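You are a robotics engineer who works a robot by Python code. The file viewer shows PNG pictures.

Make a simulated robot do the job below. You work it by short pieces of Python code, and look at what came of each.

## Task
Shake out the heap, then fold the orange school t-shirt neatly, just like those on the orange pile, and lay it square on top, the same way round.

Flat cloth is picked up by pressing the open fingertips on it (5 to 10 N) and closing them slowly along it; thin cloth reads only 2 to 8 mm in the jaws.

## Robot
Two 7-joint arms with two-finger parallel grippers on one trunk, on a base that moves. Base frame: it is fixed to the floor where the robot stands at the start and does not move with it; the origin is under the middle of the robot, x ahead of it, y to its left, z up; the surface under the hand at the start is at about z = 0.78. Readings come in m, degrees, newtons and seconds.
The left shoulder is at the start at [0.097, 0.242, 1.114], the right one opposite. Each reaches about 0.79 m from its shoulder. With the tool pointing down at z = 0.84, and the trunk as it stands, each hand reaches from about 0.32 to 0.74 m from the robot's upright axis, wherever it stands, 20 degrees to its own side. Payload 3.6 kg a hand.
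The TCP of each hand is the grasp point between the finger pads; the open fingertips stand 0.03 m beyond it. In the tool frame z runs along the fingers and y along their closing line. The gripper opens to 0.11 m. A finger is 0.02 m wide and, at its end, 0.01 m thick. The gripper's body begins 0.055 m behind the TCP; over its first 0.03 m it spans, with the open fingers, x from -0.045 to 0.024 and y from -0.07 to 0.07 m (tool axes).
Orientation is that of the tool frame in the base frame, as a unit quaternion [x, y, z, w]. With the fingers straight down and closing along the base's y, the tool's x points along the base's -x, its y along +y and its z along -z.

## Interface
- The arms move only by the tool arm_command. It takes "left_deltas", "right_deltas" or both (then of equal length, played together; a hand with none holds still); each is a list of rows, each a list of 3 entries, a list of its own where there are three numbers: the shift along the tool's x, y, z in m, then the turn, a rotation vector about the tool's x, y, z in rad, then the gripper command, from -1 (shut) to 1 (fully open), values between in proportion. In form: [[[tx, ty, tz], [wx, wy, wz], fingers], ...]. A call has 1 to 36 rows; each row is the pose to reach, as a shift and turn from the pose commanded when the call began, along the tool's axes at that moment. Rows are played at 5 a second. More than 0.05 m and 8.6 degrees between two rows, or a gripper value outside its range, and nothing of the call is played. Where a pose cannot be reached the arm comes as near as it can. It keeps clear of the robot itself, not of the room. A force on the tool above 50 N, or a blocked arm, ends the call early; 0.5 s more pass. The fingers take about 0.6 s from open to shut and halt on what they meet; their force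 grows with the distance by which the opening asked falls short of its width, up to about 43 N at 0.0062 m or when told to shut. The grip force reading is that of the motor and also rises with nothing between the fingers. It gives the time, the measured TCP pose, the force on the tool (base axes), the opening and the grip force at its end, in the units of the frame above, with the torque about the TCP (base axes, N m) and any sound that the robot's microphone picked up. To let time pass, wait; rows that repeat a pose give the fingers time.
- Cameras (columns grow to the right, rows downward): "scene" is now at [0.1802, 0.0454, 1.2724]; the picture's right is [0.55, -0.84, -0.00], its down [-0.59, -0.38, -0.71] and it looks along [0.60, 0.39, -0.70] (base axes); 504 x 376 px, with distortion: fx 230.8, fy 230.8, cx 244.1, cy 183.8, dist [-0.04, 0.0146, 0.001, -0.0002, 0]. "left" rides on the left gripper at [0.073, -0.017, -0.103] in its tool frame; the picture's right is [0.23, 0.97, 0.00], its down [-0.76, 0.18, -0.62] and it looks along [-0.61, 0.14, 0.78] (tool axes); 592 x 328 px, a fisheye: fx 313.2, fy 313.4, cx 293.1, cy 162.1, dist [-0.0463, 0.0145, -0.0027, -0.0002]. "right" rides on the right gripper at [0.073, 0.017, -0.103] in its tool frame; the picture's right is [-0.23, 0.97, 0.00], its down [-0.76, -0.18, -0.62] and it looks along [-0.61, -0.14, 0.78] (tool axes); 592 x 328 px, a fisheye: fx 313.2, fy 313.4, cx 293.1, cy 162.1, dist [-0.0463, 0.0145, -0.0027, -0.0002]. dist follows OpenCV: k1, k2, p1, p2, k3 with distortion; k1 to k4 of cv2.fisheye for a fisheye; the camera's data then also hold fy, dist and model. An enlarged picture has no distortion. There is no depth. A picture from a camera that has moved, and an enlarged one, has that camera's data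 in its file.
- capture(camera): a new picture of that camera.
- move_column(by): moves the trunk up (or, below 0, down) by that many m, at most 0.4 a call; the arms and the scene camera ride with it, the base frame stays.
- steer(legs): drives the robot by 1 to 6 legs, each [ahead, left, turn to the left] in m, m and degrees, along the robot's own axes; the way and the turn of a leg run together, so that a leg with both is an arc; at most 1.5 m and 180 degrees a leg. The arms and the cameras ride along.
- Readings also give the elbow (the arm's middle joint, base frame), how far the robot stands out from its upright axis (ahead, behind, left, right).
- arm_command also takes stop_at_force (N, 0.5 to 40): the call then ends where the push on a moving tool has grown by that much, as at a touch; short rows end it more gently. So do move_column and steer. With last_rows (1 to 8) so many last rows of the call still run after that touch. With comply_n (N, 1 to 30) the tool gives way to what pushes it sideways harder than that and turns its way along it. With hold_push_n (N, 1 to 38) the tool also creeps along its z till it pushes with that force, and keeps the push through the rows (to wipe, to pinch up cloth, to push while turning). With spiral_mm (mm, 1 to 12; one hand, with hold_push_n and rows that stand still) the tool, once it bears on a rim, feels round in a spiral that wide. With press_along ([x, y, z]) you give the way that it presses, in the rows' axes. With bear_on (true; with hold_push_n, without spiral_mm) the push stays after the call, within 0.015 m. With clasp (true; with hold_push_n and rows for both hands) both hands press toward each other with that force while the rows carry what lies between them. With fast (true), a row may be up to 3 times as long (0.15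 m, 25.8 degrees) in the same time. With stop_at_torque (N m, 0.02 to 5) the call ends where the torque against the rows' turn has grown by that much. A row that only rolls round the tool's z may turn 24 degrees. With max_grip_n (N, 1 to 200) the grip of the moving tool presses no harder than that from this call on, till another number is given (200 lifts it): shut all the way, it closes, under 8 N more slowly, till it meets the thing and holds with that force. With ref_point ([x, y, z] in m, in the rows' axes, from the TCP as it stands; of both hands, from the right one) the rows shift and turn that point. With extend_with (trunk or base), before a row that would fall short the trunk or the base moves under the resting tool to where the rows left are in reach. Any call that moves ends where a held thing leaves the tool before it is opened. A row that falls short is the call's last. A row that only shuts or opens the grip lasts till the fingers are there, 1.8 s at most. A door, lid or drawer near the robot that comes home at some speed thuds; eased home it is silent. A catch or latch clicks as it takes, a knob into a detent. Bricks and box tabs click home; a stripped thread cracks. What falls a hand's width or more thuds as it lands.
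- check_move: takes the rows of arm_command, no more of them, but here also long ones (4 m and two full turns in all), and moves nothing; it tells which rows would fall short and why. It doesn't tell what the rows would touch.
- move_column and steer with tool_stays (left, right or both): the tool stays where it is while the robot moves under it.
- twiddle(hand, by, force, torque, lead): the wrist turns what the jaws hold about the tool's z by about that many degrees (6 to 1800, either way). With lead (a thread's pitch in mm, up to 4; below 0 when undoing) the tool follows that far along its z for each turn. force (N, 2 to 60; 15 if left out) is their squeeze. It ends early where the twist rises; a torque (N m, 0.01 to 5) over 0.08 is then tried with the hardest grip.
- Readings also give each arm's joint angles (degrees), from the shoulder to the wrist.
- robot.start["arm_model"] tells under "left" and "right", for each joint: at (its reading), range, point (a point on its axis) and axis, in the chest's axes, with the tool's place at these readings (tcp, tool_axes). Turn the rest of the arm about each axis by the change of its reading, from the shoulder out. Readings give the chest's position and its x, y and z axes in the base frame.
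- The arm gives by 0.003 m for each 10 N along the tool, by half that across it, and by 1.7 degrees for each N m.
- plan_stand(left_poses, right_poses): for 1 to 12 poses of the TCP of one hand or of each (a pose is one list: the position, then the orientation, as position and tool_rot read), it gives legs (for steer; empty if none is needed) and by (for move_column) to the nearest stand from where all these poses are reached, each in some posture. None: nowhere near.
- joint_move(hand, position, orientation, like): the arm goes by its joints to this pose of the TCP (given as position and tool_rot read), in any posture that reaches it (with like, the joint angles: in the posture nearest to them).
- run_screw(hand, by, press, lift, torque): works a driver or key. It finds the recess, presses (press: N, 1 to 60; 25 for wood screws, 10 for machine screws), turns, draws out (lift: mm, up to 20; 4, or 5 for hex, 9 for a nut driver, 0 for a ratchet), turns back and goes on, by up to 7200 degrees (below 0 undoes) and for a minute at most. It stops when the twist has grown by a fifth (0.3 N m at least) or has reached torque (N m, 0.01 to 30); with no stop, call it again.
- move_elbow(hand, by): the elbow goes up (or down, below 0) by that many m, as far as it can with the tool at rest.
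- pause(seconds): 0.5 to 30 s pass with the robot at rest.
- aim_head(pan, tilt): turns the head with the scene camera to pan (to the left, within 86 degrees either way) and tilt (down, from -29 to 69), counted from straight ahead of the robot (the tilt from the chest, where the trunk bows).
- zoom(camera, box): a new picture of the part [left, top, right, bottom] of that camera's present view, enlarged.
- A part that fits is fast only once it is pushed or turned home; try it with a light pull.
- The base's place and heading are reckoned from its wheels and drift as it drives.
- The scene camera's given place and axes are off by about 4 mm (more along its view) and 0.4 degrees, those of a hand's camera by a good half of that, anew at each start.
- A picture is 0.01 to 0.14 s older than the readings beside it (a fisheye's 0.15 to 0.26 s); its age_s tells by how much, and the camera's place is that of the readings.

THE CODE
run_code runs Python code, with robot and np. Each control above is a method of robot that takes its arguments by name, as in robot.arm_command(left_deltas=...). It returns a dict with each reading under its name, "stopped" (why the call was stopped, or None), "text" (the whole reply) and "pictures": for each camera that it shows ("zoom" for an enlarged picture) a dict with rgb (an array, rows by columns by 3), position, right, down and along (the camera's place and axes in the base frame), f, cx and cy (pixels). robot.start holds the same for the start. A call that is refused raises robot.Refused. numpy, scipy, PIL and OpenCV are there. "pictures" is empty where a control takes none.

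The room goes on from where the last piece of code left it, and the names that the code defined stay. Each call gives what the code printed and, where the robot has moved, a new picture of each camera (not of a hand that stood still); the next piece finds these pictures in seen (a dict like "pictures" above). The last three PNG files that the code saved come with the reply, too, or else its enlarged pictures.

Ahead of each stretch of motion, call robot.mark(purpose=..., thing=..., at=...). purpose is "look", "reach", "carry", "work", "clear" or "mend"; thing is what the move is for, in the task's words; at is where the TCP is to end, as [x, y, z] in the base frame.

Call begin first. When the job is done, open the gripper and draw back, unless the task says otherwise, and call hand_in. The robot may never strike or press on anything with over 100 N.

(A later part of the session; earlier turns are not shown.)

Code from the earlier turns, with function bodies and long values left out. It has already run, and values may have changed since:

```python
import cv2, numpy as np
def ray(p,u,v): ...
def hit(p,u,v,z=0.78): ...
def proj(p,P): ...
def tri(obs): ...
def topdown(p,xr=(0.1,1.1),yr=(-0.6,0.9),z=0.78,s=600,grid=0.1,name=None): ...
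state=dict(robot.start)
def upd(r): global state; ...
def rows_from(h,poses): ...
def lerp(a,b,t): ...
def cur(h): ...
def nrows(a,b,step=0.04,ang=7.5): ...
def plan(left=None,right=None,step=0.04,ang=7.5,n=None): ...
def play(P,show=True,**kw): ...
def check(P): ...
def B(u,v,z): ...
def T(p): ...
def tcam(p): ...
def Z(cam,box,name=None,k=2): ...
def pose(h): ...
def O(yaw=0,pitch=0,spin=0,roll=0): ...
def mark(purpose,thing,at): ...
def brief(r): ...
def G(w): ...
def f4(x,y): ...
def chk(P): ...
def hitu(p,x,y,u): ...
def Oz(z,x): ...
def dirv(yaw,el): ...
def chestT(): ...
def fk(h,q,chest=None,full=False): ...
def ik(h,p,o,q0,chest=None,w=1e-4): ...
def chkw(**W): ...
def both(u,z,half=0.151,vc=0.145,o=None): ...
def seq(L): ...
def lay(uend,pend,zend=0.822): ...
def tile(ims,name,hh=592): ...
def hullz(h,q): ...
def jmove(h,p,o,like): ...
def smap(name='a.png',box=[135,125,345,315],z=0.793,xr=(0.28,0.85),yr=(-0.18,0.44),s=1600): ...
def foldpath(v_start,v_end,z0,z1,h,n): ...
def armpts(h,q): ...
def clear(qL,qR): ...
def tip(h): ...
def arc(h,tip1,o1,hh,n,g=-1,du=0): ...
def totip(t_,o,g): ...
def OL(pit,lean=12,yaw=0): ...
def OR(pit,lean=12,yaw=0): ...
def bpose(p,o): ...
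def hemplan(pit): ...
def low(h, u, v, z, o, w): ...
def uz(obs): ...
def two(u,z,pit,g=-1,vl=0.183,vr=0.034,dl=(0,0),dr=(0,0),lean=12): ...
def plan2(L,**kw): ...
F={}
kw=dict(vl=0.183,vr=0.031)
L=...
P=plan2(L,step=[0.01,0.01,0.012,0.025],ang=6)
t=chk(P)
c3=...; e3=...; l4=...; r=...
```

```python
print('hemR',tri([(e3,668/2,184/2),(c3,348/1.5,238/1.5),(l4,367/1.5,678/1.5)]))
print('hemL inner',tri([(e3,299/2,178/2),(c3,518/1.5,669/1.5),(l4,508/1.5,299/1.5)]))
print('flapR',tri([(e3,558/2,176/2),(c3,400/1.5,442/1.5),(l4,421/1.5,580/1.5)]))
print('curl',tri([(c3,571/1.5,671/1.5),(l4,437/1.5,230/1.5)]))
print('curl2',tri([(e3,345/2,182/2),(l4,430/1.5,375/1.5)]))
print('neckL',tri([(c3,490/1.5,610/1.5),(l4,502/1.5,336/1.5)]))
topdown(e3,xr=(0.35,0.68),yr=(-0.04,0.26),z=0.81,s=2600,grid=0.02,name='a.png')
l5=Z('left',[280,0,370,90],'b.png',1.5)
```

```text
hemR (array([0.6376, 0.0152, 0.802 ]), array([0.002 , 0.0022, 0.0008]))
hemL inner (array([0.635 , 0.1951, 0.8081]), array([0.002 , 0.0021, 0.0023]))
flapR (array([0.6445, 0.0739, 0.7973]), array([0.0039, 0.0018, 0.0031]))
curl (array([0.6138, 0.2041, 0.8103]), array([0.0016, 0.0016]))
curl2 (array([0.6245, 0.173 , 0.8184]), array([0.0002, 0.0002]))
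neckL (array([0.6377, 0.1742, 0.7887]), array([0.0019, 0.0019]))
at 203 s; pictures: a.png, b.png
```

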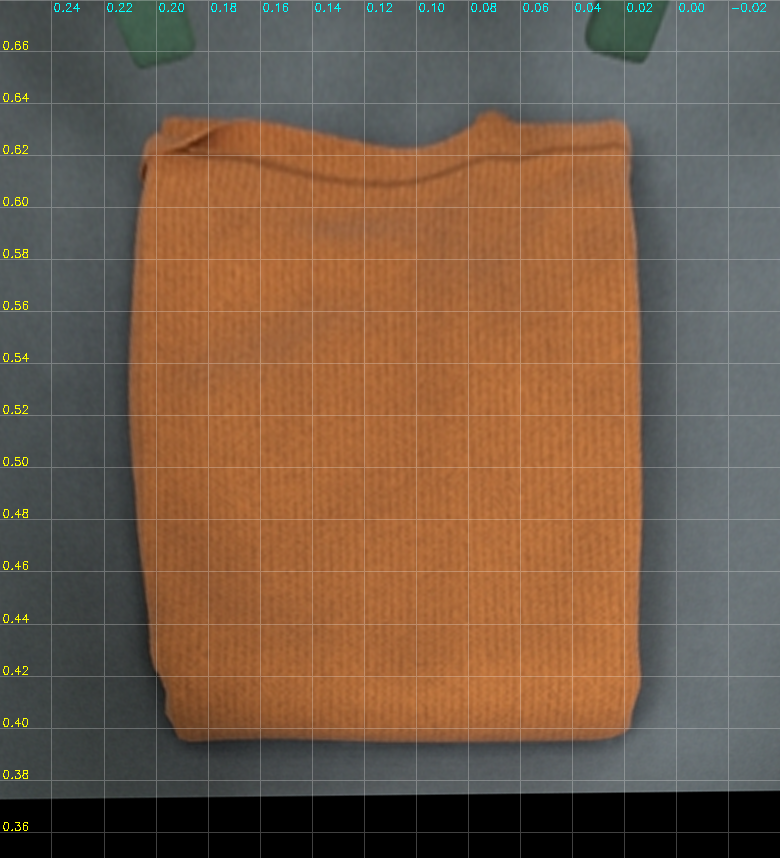

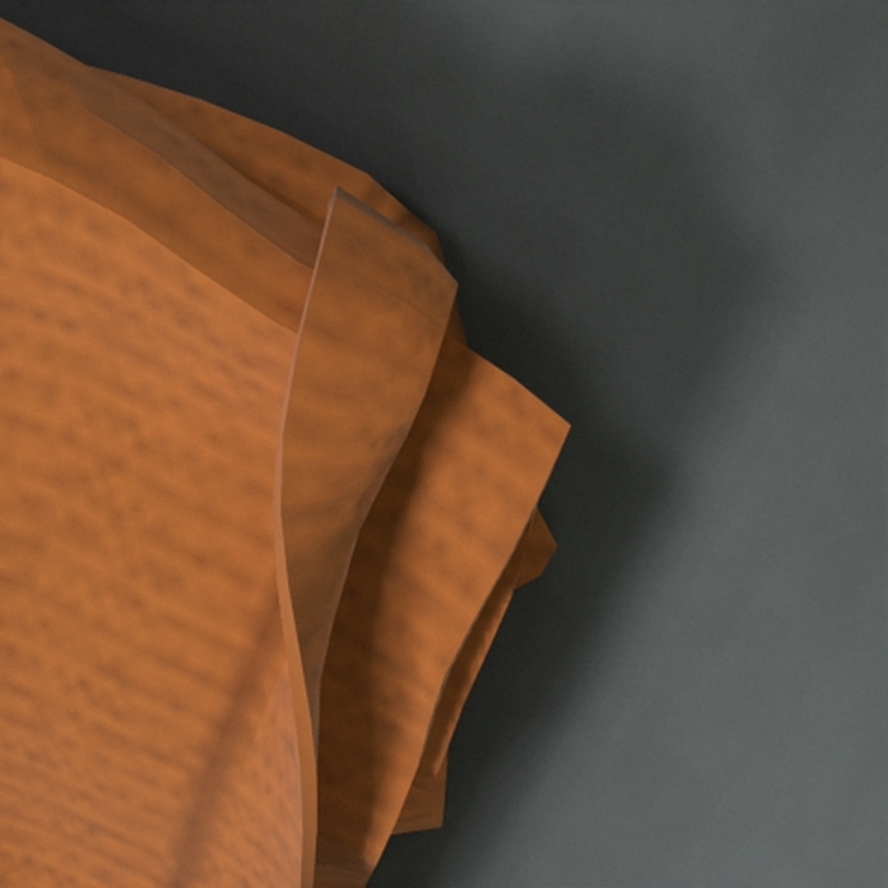

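```python
def fing(which,u,v,z,o,w):
    # pose that puts the pad edge of the 'near' or 'far' fingertip at (u,v,z)
    y=o.apply([0,1,0]); y=y if y[0]>0 else -y
    return totip(np.array([u,v,z])+(1 if which=='near' else -1)*y*w/2,o,G(w) if w>0.004 else -1)
oLg,oRg=OL(-12,9),OR(-12,9)
Rh=fing('far',0.650,0.043,0.835,oRg,0.066)
WL=[fing('near',0.596,0.194,0.825,OL(-5,9),0.05),fing('near',0.600,0.195,0.809,OL(-5,9),0.05),fing('near',0.645,0.196,0.808,OL(-3,9),0.05),fing('near',0.635,0.19,0.84,OL(-8,9),0.06),fing('far',0.657,0.177,0.835,oLg,0.066)]
WR=[lerp(cur('right'),Rh,t_) for t_ in (0.3,0.4,0.7,0.85,1)]
P=plan(left=WL,right=WR,step=[0.03,0.012,0.01,0.025,0.025]);t=chk(P);print(len(P['left']),t[:500])
if 'every row' in t:
    mark('work','orange t-shirt: smooth the hem corner',WL[2][0])
    r=play(P)
    e3=Z('scene',[180,150,320,290],'a.png')
    c3=Z('right',[130,0,430,220],'b.png',1.3)
    l4=Z('left',[160,0,460,220],'c.png',1.5)
```

```text
13 every row is in reach
t=206.5 stop=None
 left p=[0.6308 0.1828 0.8708] F=[0.1 0.5 0. ] open=0.0659 gf=0.1 q=[  90   16  -79   66  129 -113   -3]
 right p=[0.6244 0.0385 0.8708] F=[0.  0.  0.2] open=0.0655 gf=0.1 q=[  92   19  -84   71  130 -108   -2]
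at 207 s; pictures: scene, right, left, a.png, b.png, c.png
```

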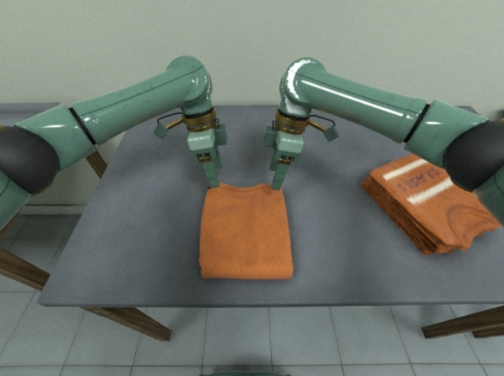

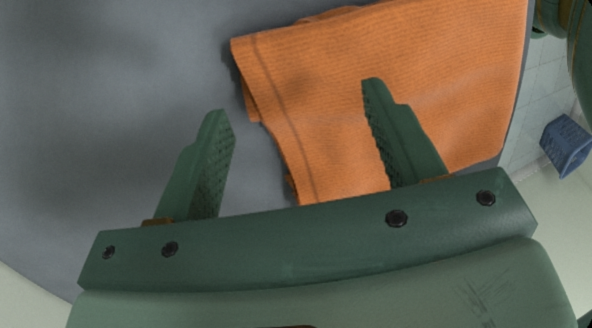

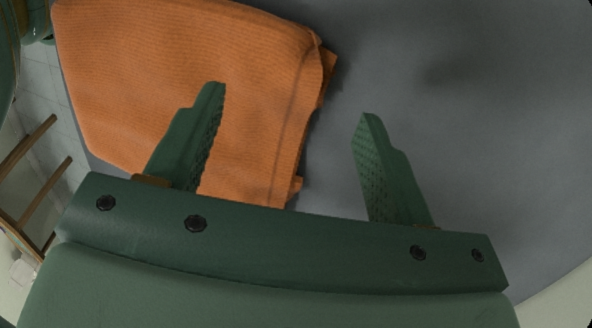

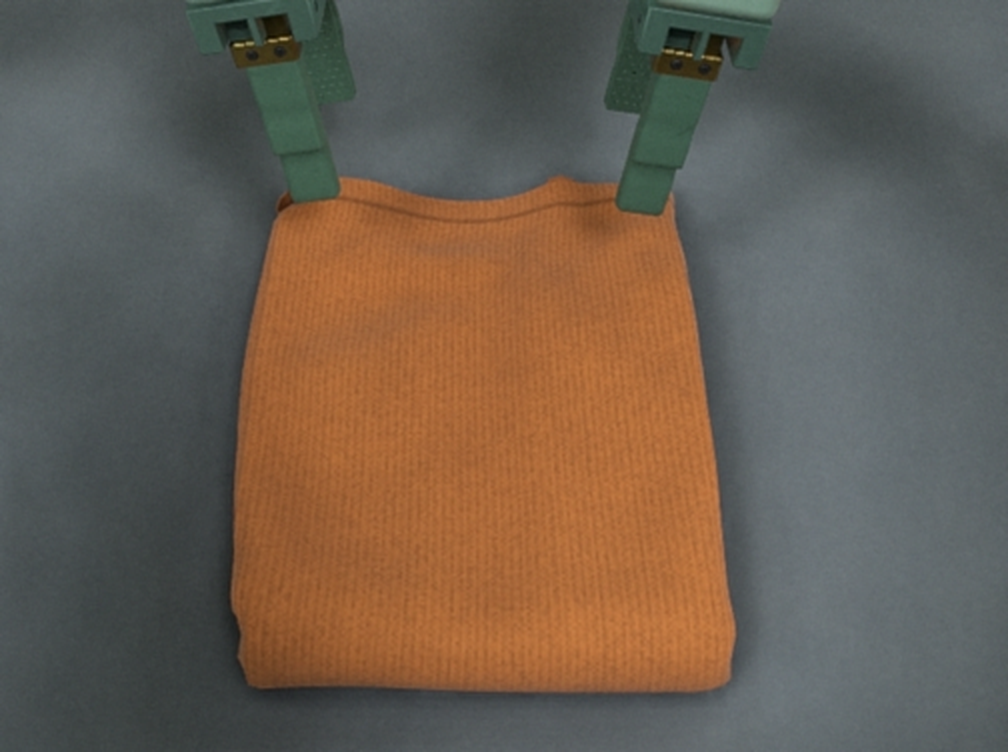

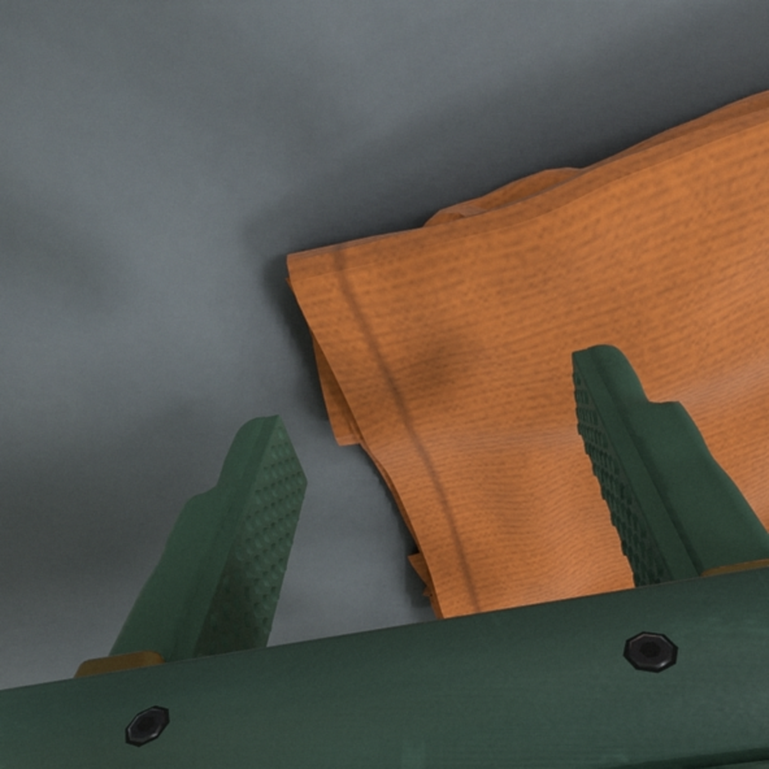

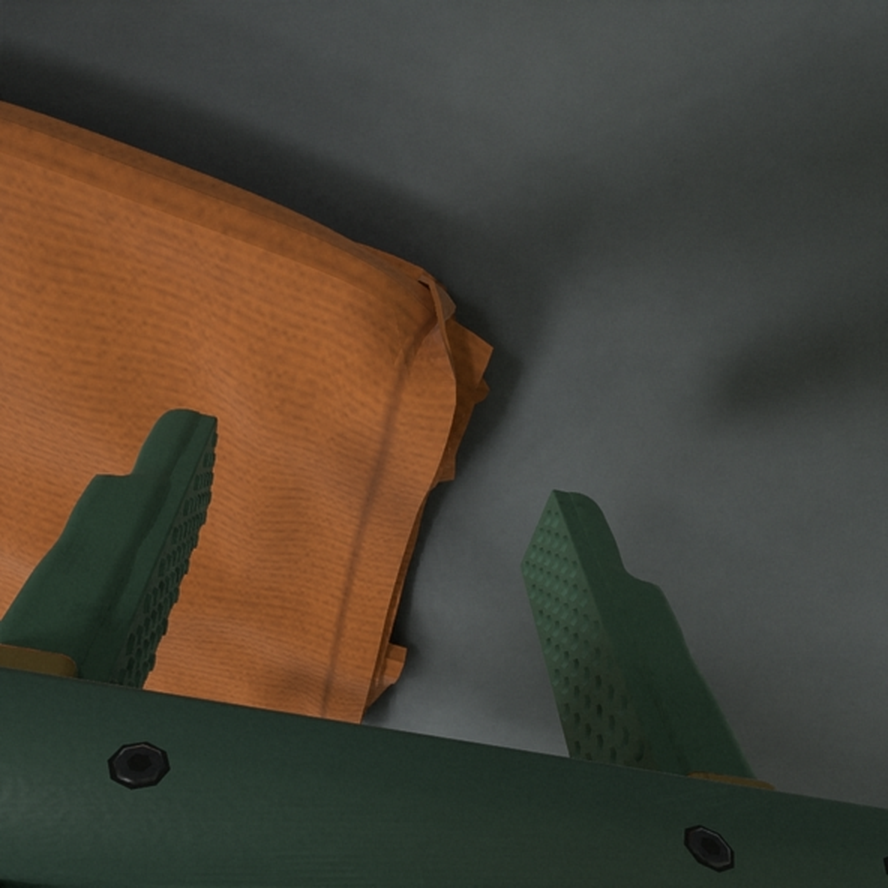

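```python
mark('reach','folded orange t-shirt, collar end',[0.63,0.183,0.82])
r=play(plan(left=[fing('far',0.657,0.177,0.796,oLg,0.066)],right=[fing('far',0.650,0.043,0.796,oRg,0.066)],step=0.02),show=False)
r=play(plan(left=[fing('far',0.657,0.177,0.776,oLg,0.066)],step=0.007),stop_at_force=4)
r=play(plan(right=[fing('far',0.650,0.043,0.776,oRg,0.066)],step=0.007),stop_at_force=4)
def faredge(h):
    p,o=pose(h);y=o.apply([0,1,0]); y=y if y[0]>0 else -y
    return tip(h)+y*state[h+'_opening']/2
print(faredge('left'),faredge('right'),r['left_ft_torque'],r['right_ft_torque'])
c3=Z('right',[150,0,430,220],'b.png',1.5)
l4=Z('left',[160,0,440,220],'c.png',1.5)
```

```text
t=208.7 stop=stopped in row 3 (left hand): the force on the tool changed by as much as was asked; the commanded pose now lies on the row's line, as far along as the tool got
 left p=[0.6311 0.1814 0.8203] F=[-0.1  0.3  0. ] open=0.0659 gf=0.0 q=[  85   14  -79   63  121 -109   -8]
 right p=[0.6234 0.038  0.8329] F=[-0.1  0.3  0.1] open=0.0655 gf=0.0 q=[  88   17  -84   68  125 -106   -6]
t=210.1 stop=stopped in row 4 (right hand): the force on the tool changed by as much as was asked; the commanded pose now lies on the row's line, as far along as the tool got
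 left p=[0.6316 0.1815 0.8199] F=[-0.6  0.2  0.8] open=0.0659 gf=0.0 q=[  85   14  -79   63  121 -109   -8]
 right p=[0.624  0.0381 0.8205] F=[ 0.1 -0.3  1. ] open=0.0655 gf=0.1 q=[  87   17  -84   67  124 -105   -7]
[0.6577 0.1768 0.7841] [0.6497 0.0428 0.7846] [-0.02, -0.02, 0.02] [-0.04, -0.01, -0.02]
at 210 s; pictures: scene, right, left, b.png, c.png
```

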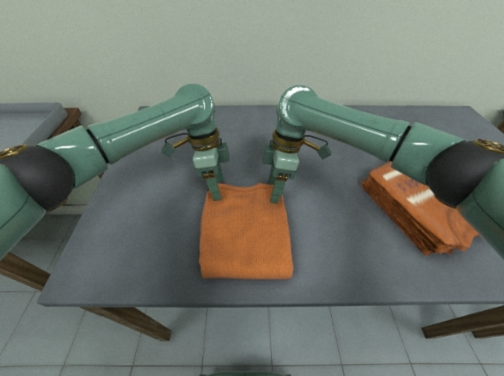

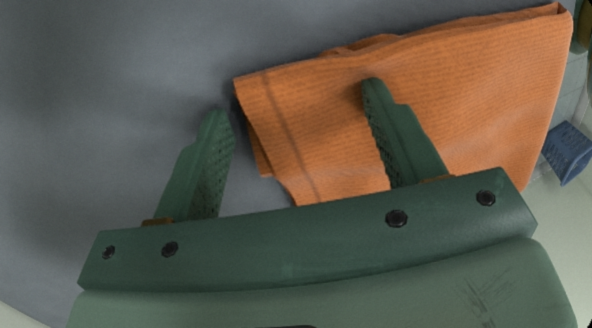

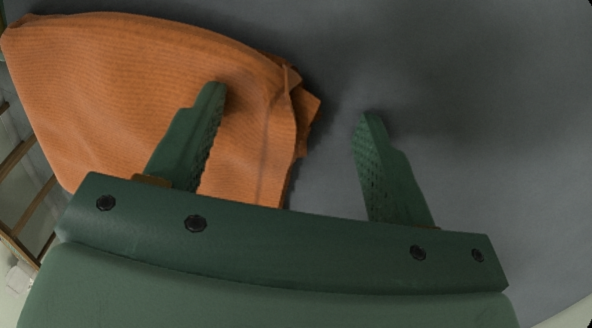

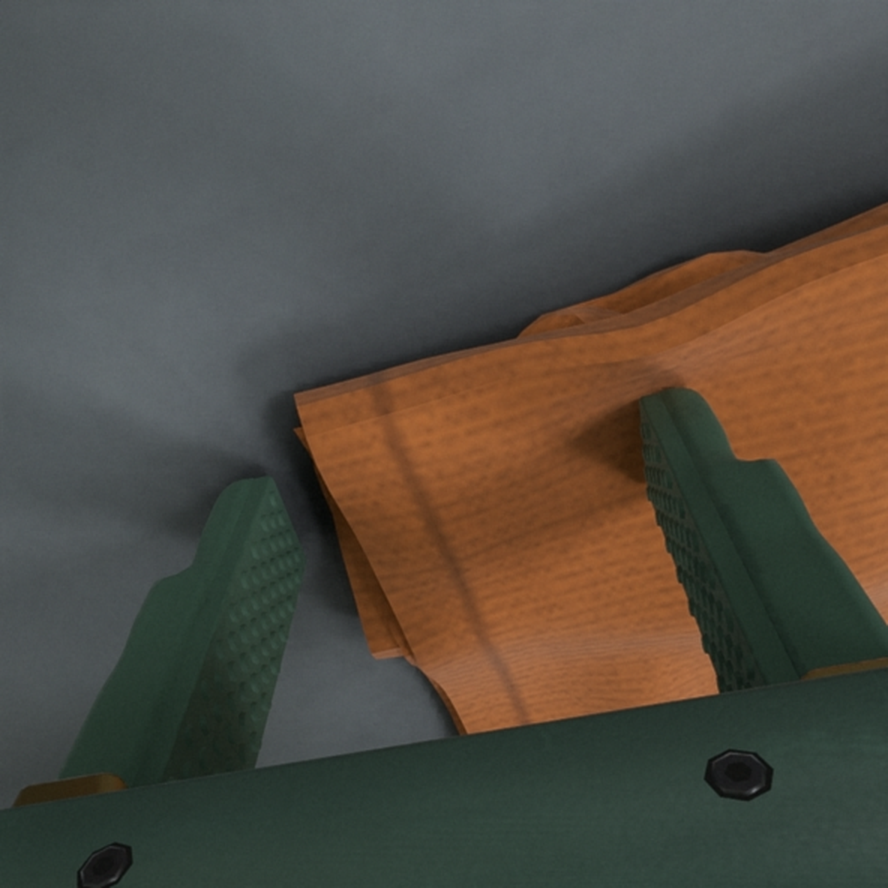

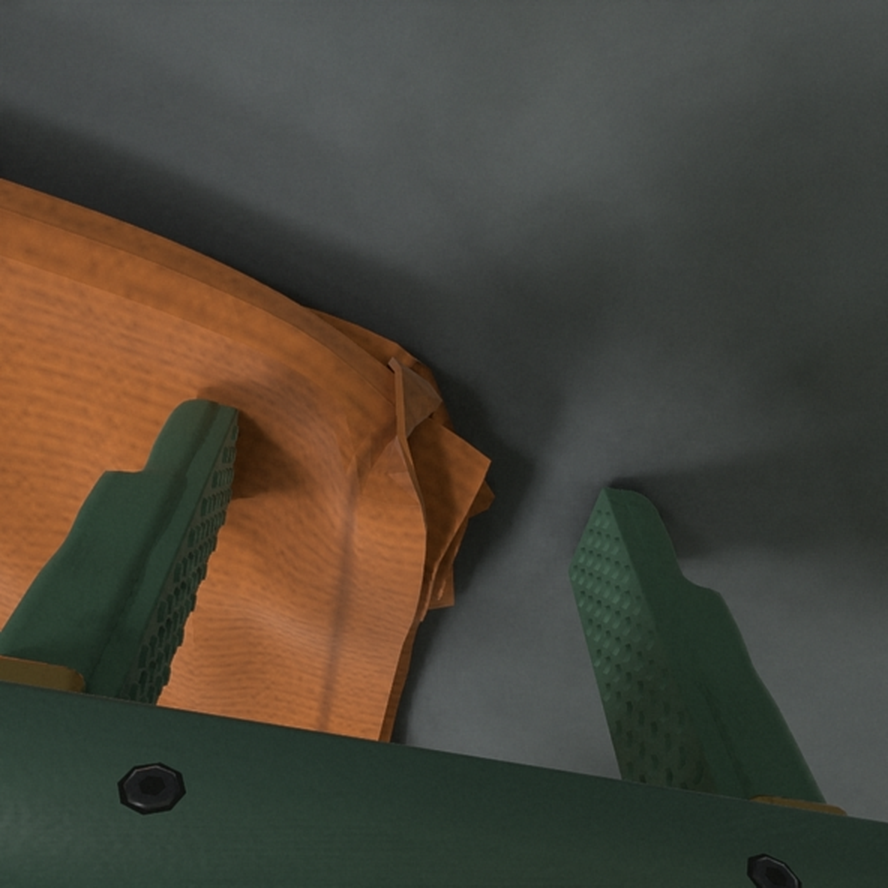

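```python
fL,fR=faredge('left'),faredge('right'); c12=np.cos(np.radians(12))
def sweep(K):
    W={}
    for h,f,o in(('left',fL,oLg),('right',fR,oRg)):
        un=f[0]-0.066*c12
        W[h]=[]
        for w,dz,sh in K:
            p_,o_,g_=fing('far',un+w*c12,f[1],f[2]+dz,o,w); W[h].append((p_,o_,-1 if sh else g_))
    return W
r=play(sweep([(0.058,-0.0005,0),(0.050,-0.0007,0),(0.043,-0.0007,0),(0.036,-0.0005,0),(0.030,0.0003,0)]))
c3=Z('right',[150,0,430,220],'b.png',1.5)
l4=Z('left',[160,0,440,220],'c.png',1.5)
```

```text
t=212.1 stop=None
 left p=[0.6142 0.1813 0.817 ] F=[ 1.2 -0.3  1.5] open=0.0295 gf=0.0 q=[  84   17  -80   69  121 -108   -4]
 right p=[0.6054 0.0379 0.8174] F=[0.6 0.3 2. ] open=0.0281 gf=0.8 q=[  86   20  -84   74  122 -103   -3]
at 212 s; pictures: scene, right, left, b.png, c.png
```

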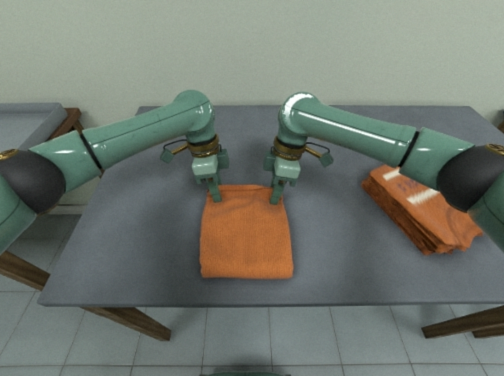

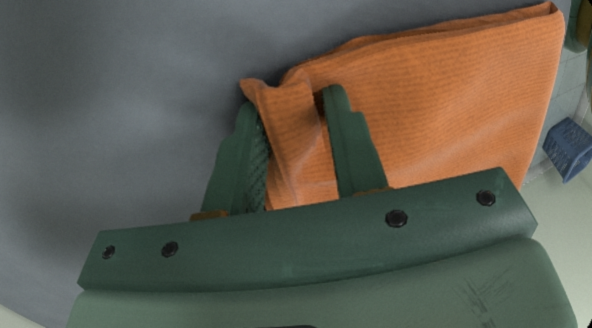

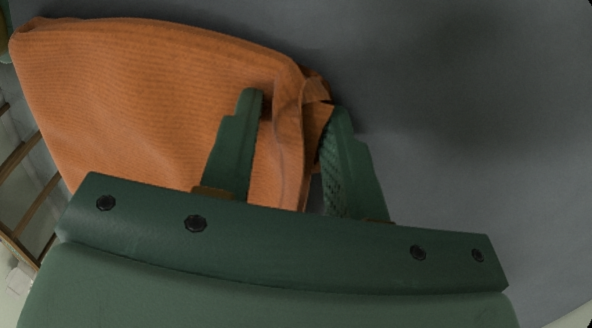

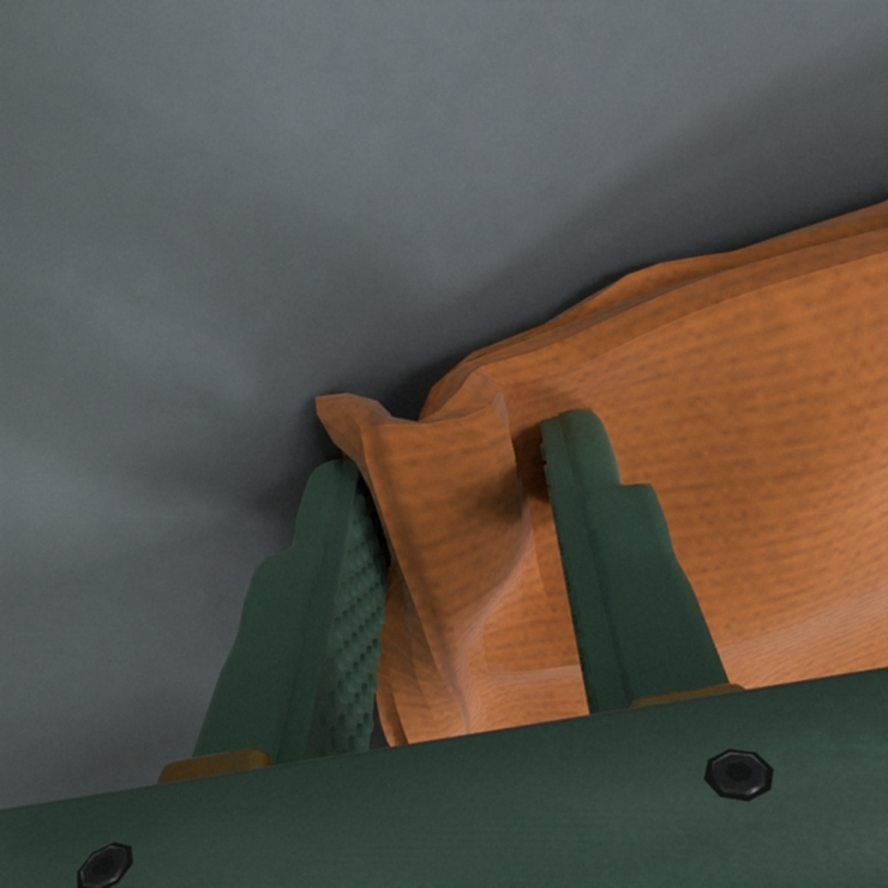

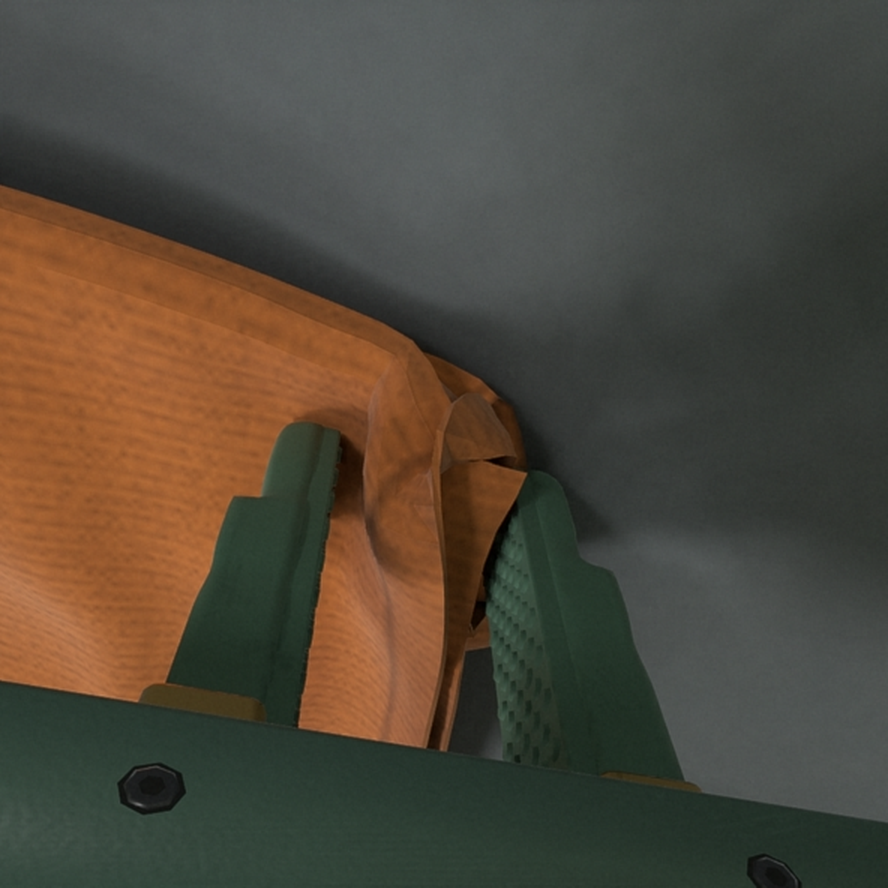

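```python
print(pose('left'), pose('right'))
print(tip('left'), tip('right'))
a=Z('left',[100,0,592,328],'l.png',2)
b=Z('right',[0,0,492,328],'r.png',2)
c=Z('scene',[100,50,400,300],'s.png',2)
```

```text
(array([0.6142, 0.1813, 0.817 ]), Rotation.from_matrix(array([[-0.0314,  0.9782, -0.2053],
                            [ 0.9883, -0.0003, -0.1527],
                            [-0.1494, -0.2077, -0.9667]]))) (array([0.6054, 0.0379, 0.8174]), Rotation.from_matrix(array([[-0.0377, -0.9785, -0.2026],
                            [-0.9871,  0.0049,  0.1603],
                            [-0.1558,  0.2061, -0.9661]])))
[0.6081 0.1768 0.788 ] [0.5993 0.0428 0.7884]
at 212 s; pictures: l.png, r.png, s.png
```

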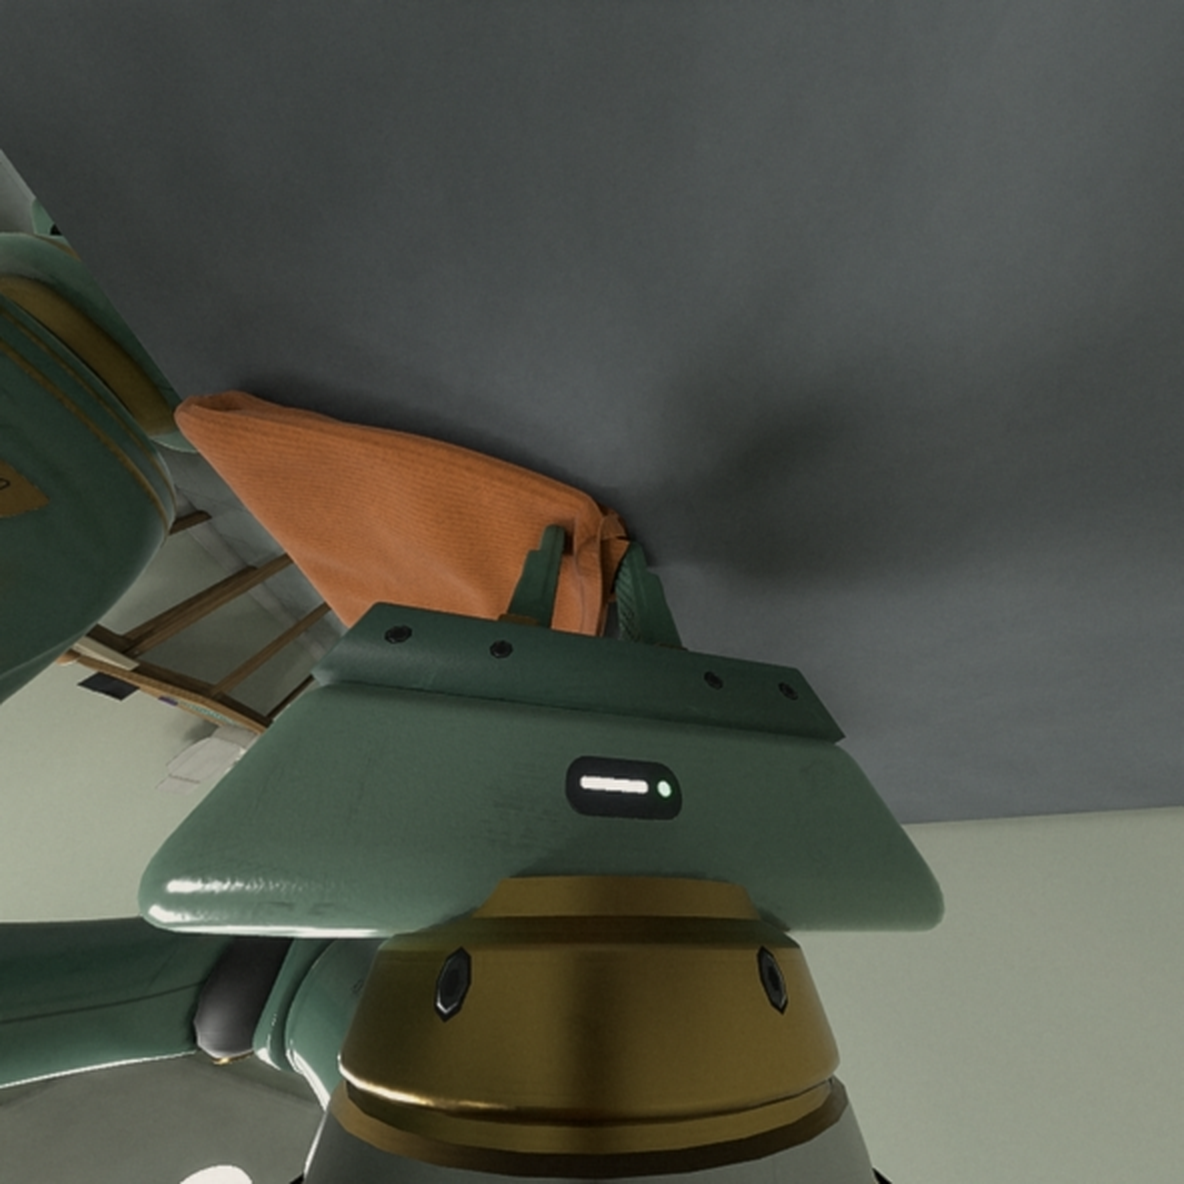

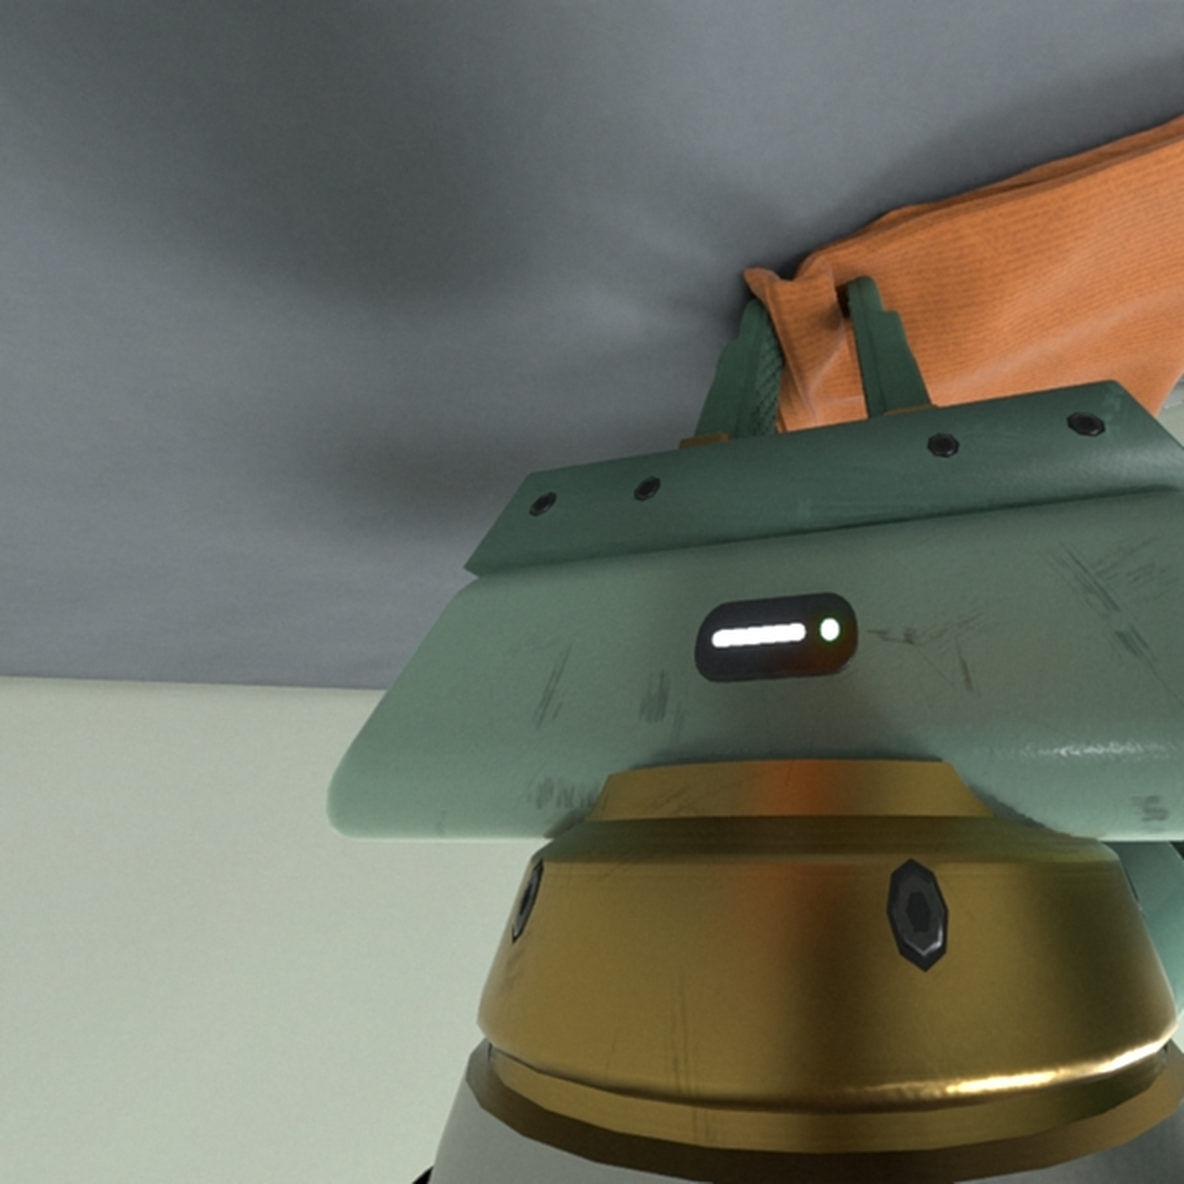

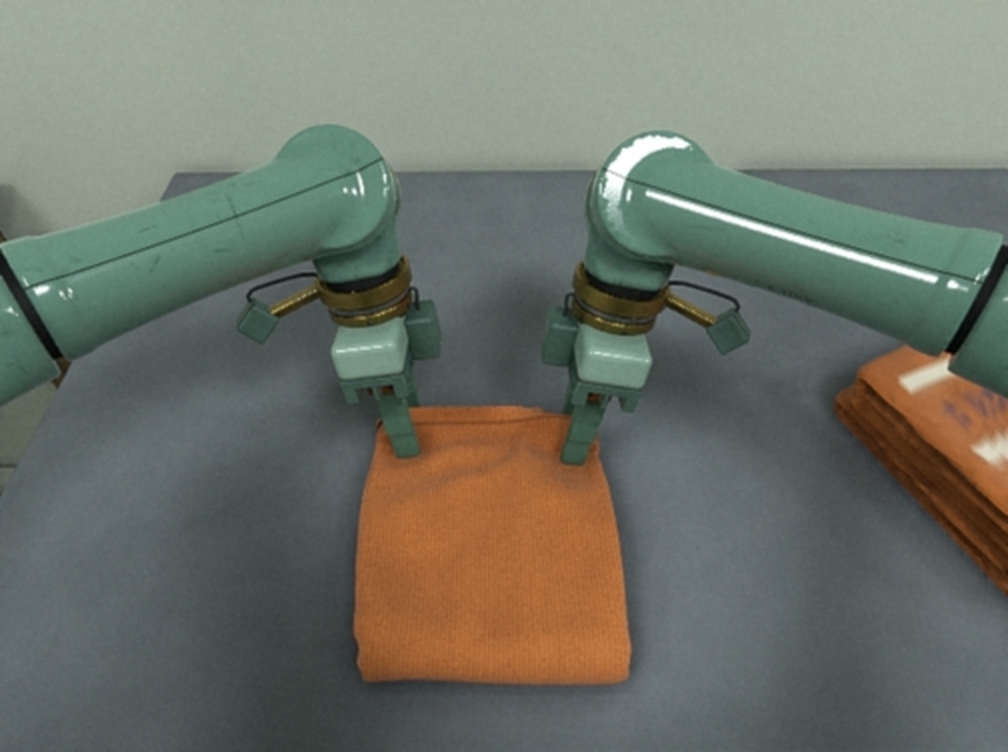

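```python
p=robot.capture(camera='left')['pictures']['left']
from PIL import Image
Image.fromarray(p['rgb']).resize((1184,656)).save('lf.png')
a=Z('left',[280,90,400,180],'l.png',1.5)
b=Z('right',[260,40,380,130],'r.png',1.5)
print(fL,fR,c12)
print(sweep([(0.022,0.0015,0),(0.012,0.004,1)]))
```

```text
[0.6577 0.1768 0.7841] [0.6497 0.0428 0.7846] 0.9781476007338057
{'left': [(array([0.61  , 0.1815, 0.8169]), Rotation.from_matrix(array([[-0.0325,  0.9781, -0.2054],
                            [ 0.9877,  0.    , -0.1564],
                            [-0.153 , -0.2079, -0.9661]])), -0.6000000000000001), (array([0.6052, 0.1815, 0.8183]), Rotation.from_matrix(array([[-0.0325,  0.9781, -0.2054],
                            [ 0.9877,  0.    , -0.1564],
                            [-0.153 , -0.2079, -0.9661]])), -1)], 'right': [(array([0.6021, 0.0381, 0.8174]), Rotation.from_matrix(array([[-0.0325, -0.9781, -0.2054],
                            [-0.9877,  0.    ,  0.1564],
                            [-0.153 ,  0.2079, -0.9661]])), -0.6000000000000001), (array([0.5972, 0.0381, 0.8188]), Rotation.from_matrix(array([[-0.0325, -0.9781, -0.2054],
                            [-0.9877,  0.    ,  0.1564],
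                            [-0.153 ,  0.2079, -0.9661]])), -1)]}
at 212 s; pictures: lf.png, l.png, r.png
```

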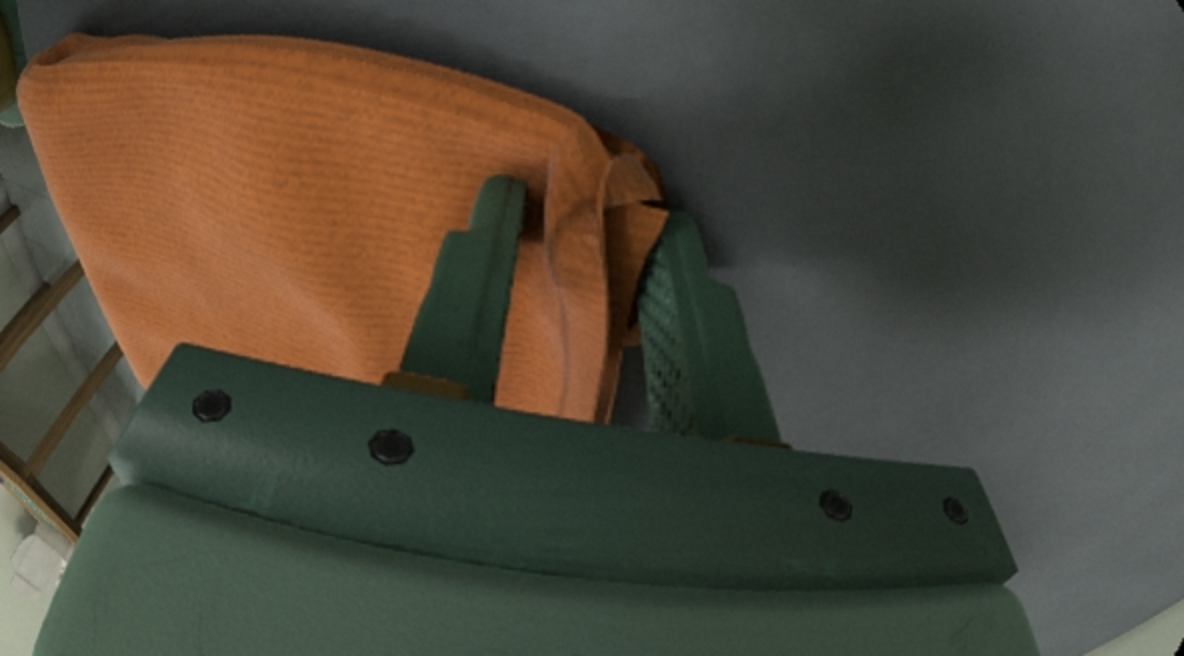

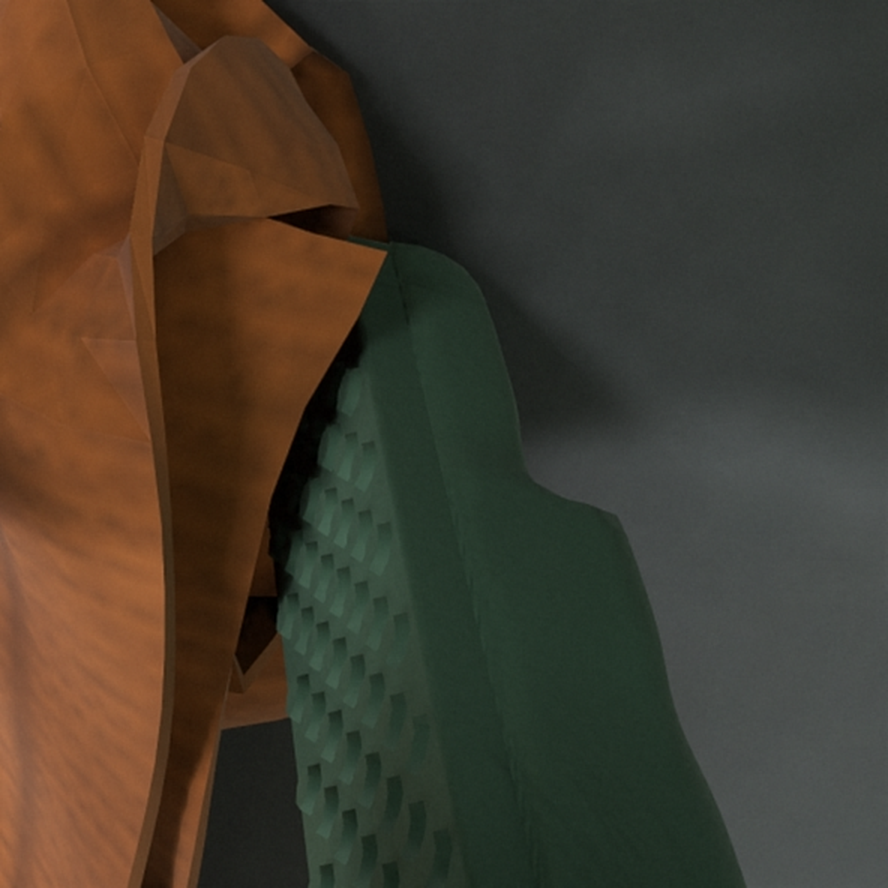

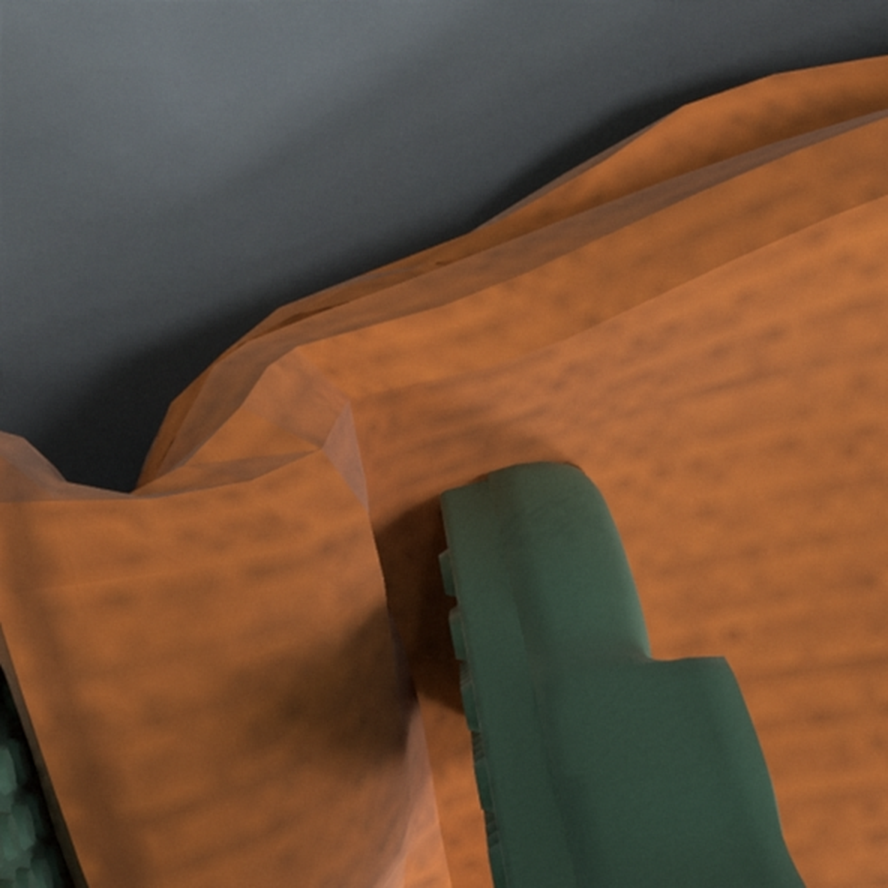

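```python
mark('reach','folded orange t-shirt',[0.605,0.18,0.818])
W=sweep([(0.022,0.0015,0),(0.012,0.003,1)])
print(type(W['left']), W['left'][0][0])
r=play(W)
a=Z('left',[250,50,420,190],'l.png',1.5)
b=Z('right',[200,30,370,170],'r.png',1.5)
```

```text
<class 'list'> [0.61   0.1815 0.8169]
t=213.6 stop=None
 left p=[0.6049 0.1815 0.8188] F=[0.2 0.5 4.7] open=0.0052 gf=42.8 q=[  84   18  -80   73  121 -107   -3]
 right p=[0.5979 0.0386 0.8177] F=[ 1.7 -0.   2.3] open=0.0065 gf=32.2 q=[  86   21  -85   76  122 -102   -2]
at 214 s; pictures: scene, right, left, l.png, r.png
```

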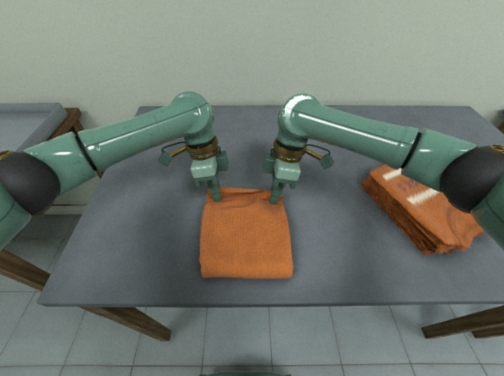

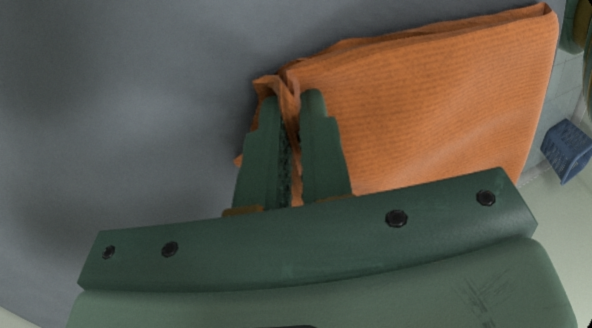

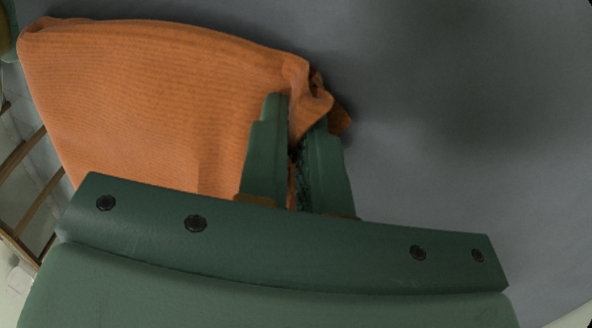

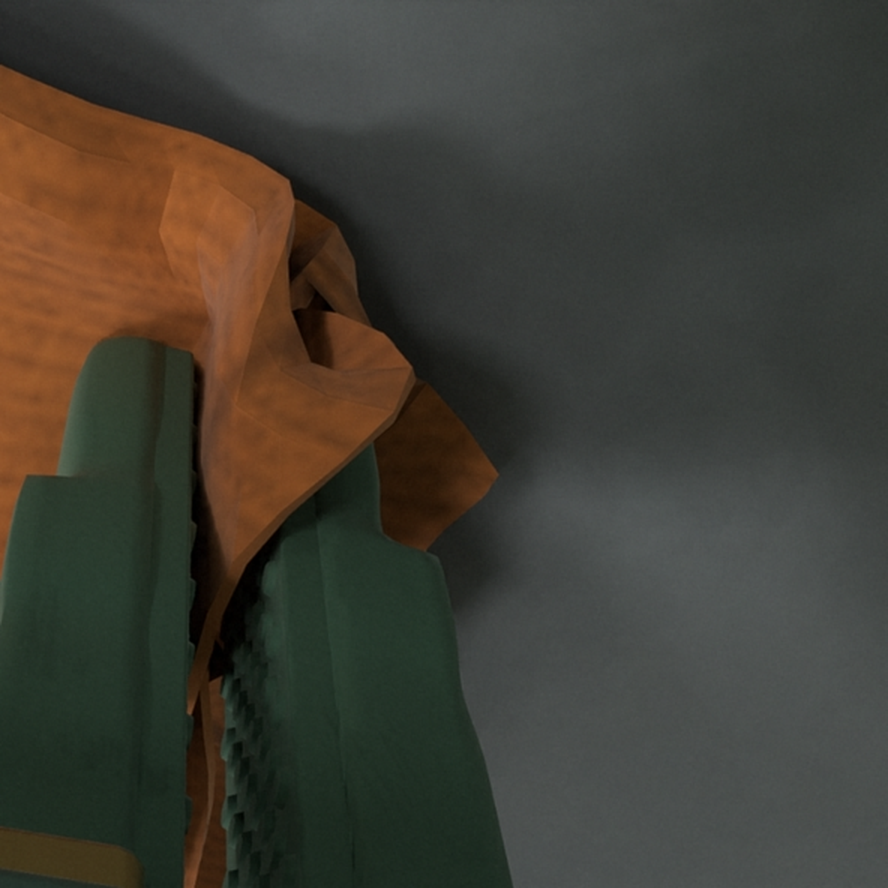

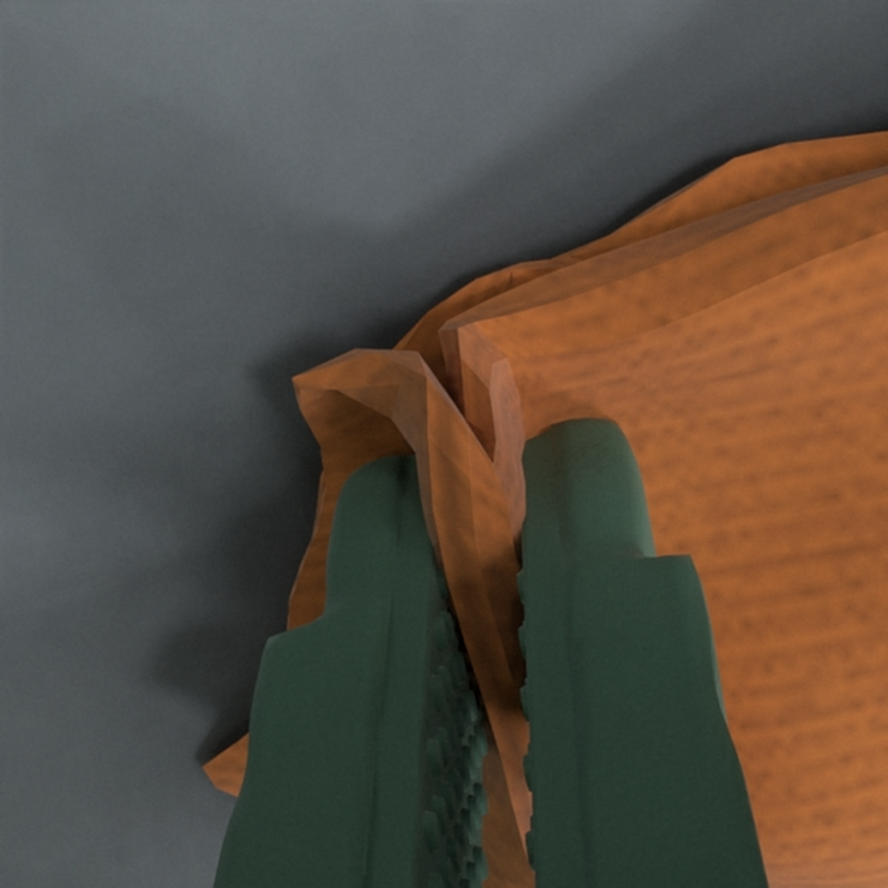

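```python
mark('carry','folded orange t-shirt',[0.60,0.18,0.86])
pL,oL_=pose('left'); pR,oR_=pose('right')
P=plan(left=[(cur('left')[0]+[-0.004,0,0.04],None,-1)],right=[(cur('right')[0]+[-0.002,0,0.04],None,-1)],step=0.012)
r=play(P)
a=Z('left',[220,20,440,200],'l.png',1.5)
b=Z('right',[170,10,390,190],'r.png',1.5)
c=Z('scene',[170,130,330,290],'s.png',2)
```

```text
t=214.8 stop=None
 left p=[0.6006 0.1819 0.8571] F=[-0.3 -0.3 -0.2] open=0.0050 gf=42.9 q=[  88   20  -80   77  126 -110    2]
 right p=[0.5952 0.0382 0.8575] F=[-0.   0.2  0. ] open=0.0065 gf=32.2 q=[  90   22  -85   80  127 -106    2]
at 215 s; pictures: scene, right, left, l.png, r.png, s.png
```

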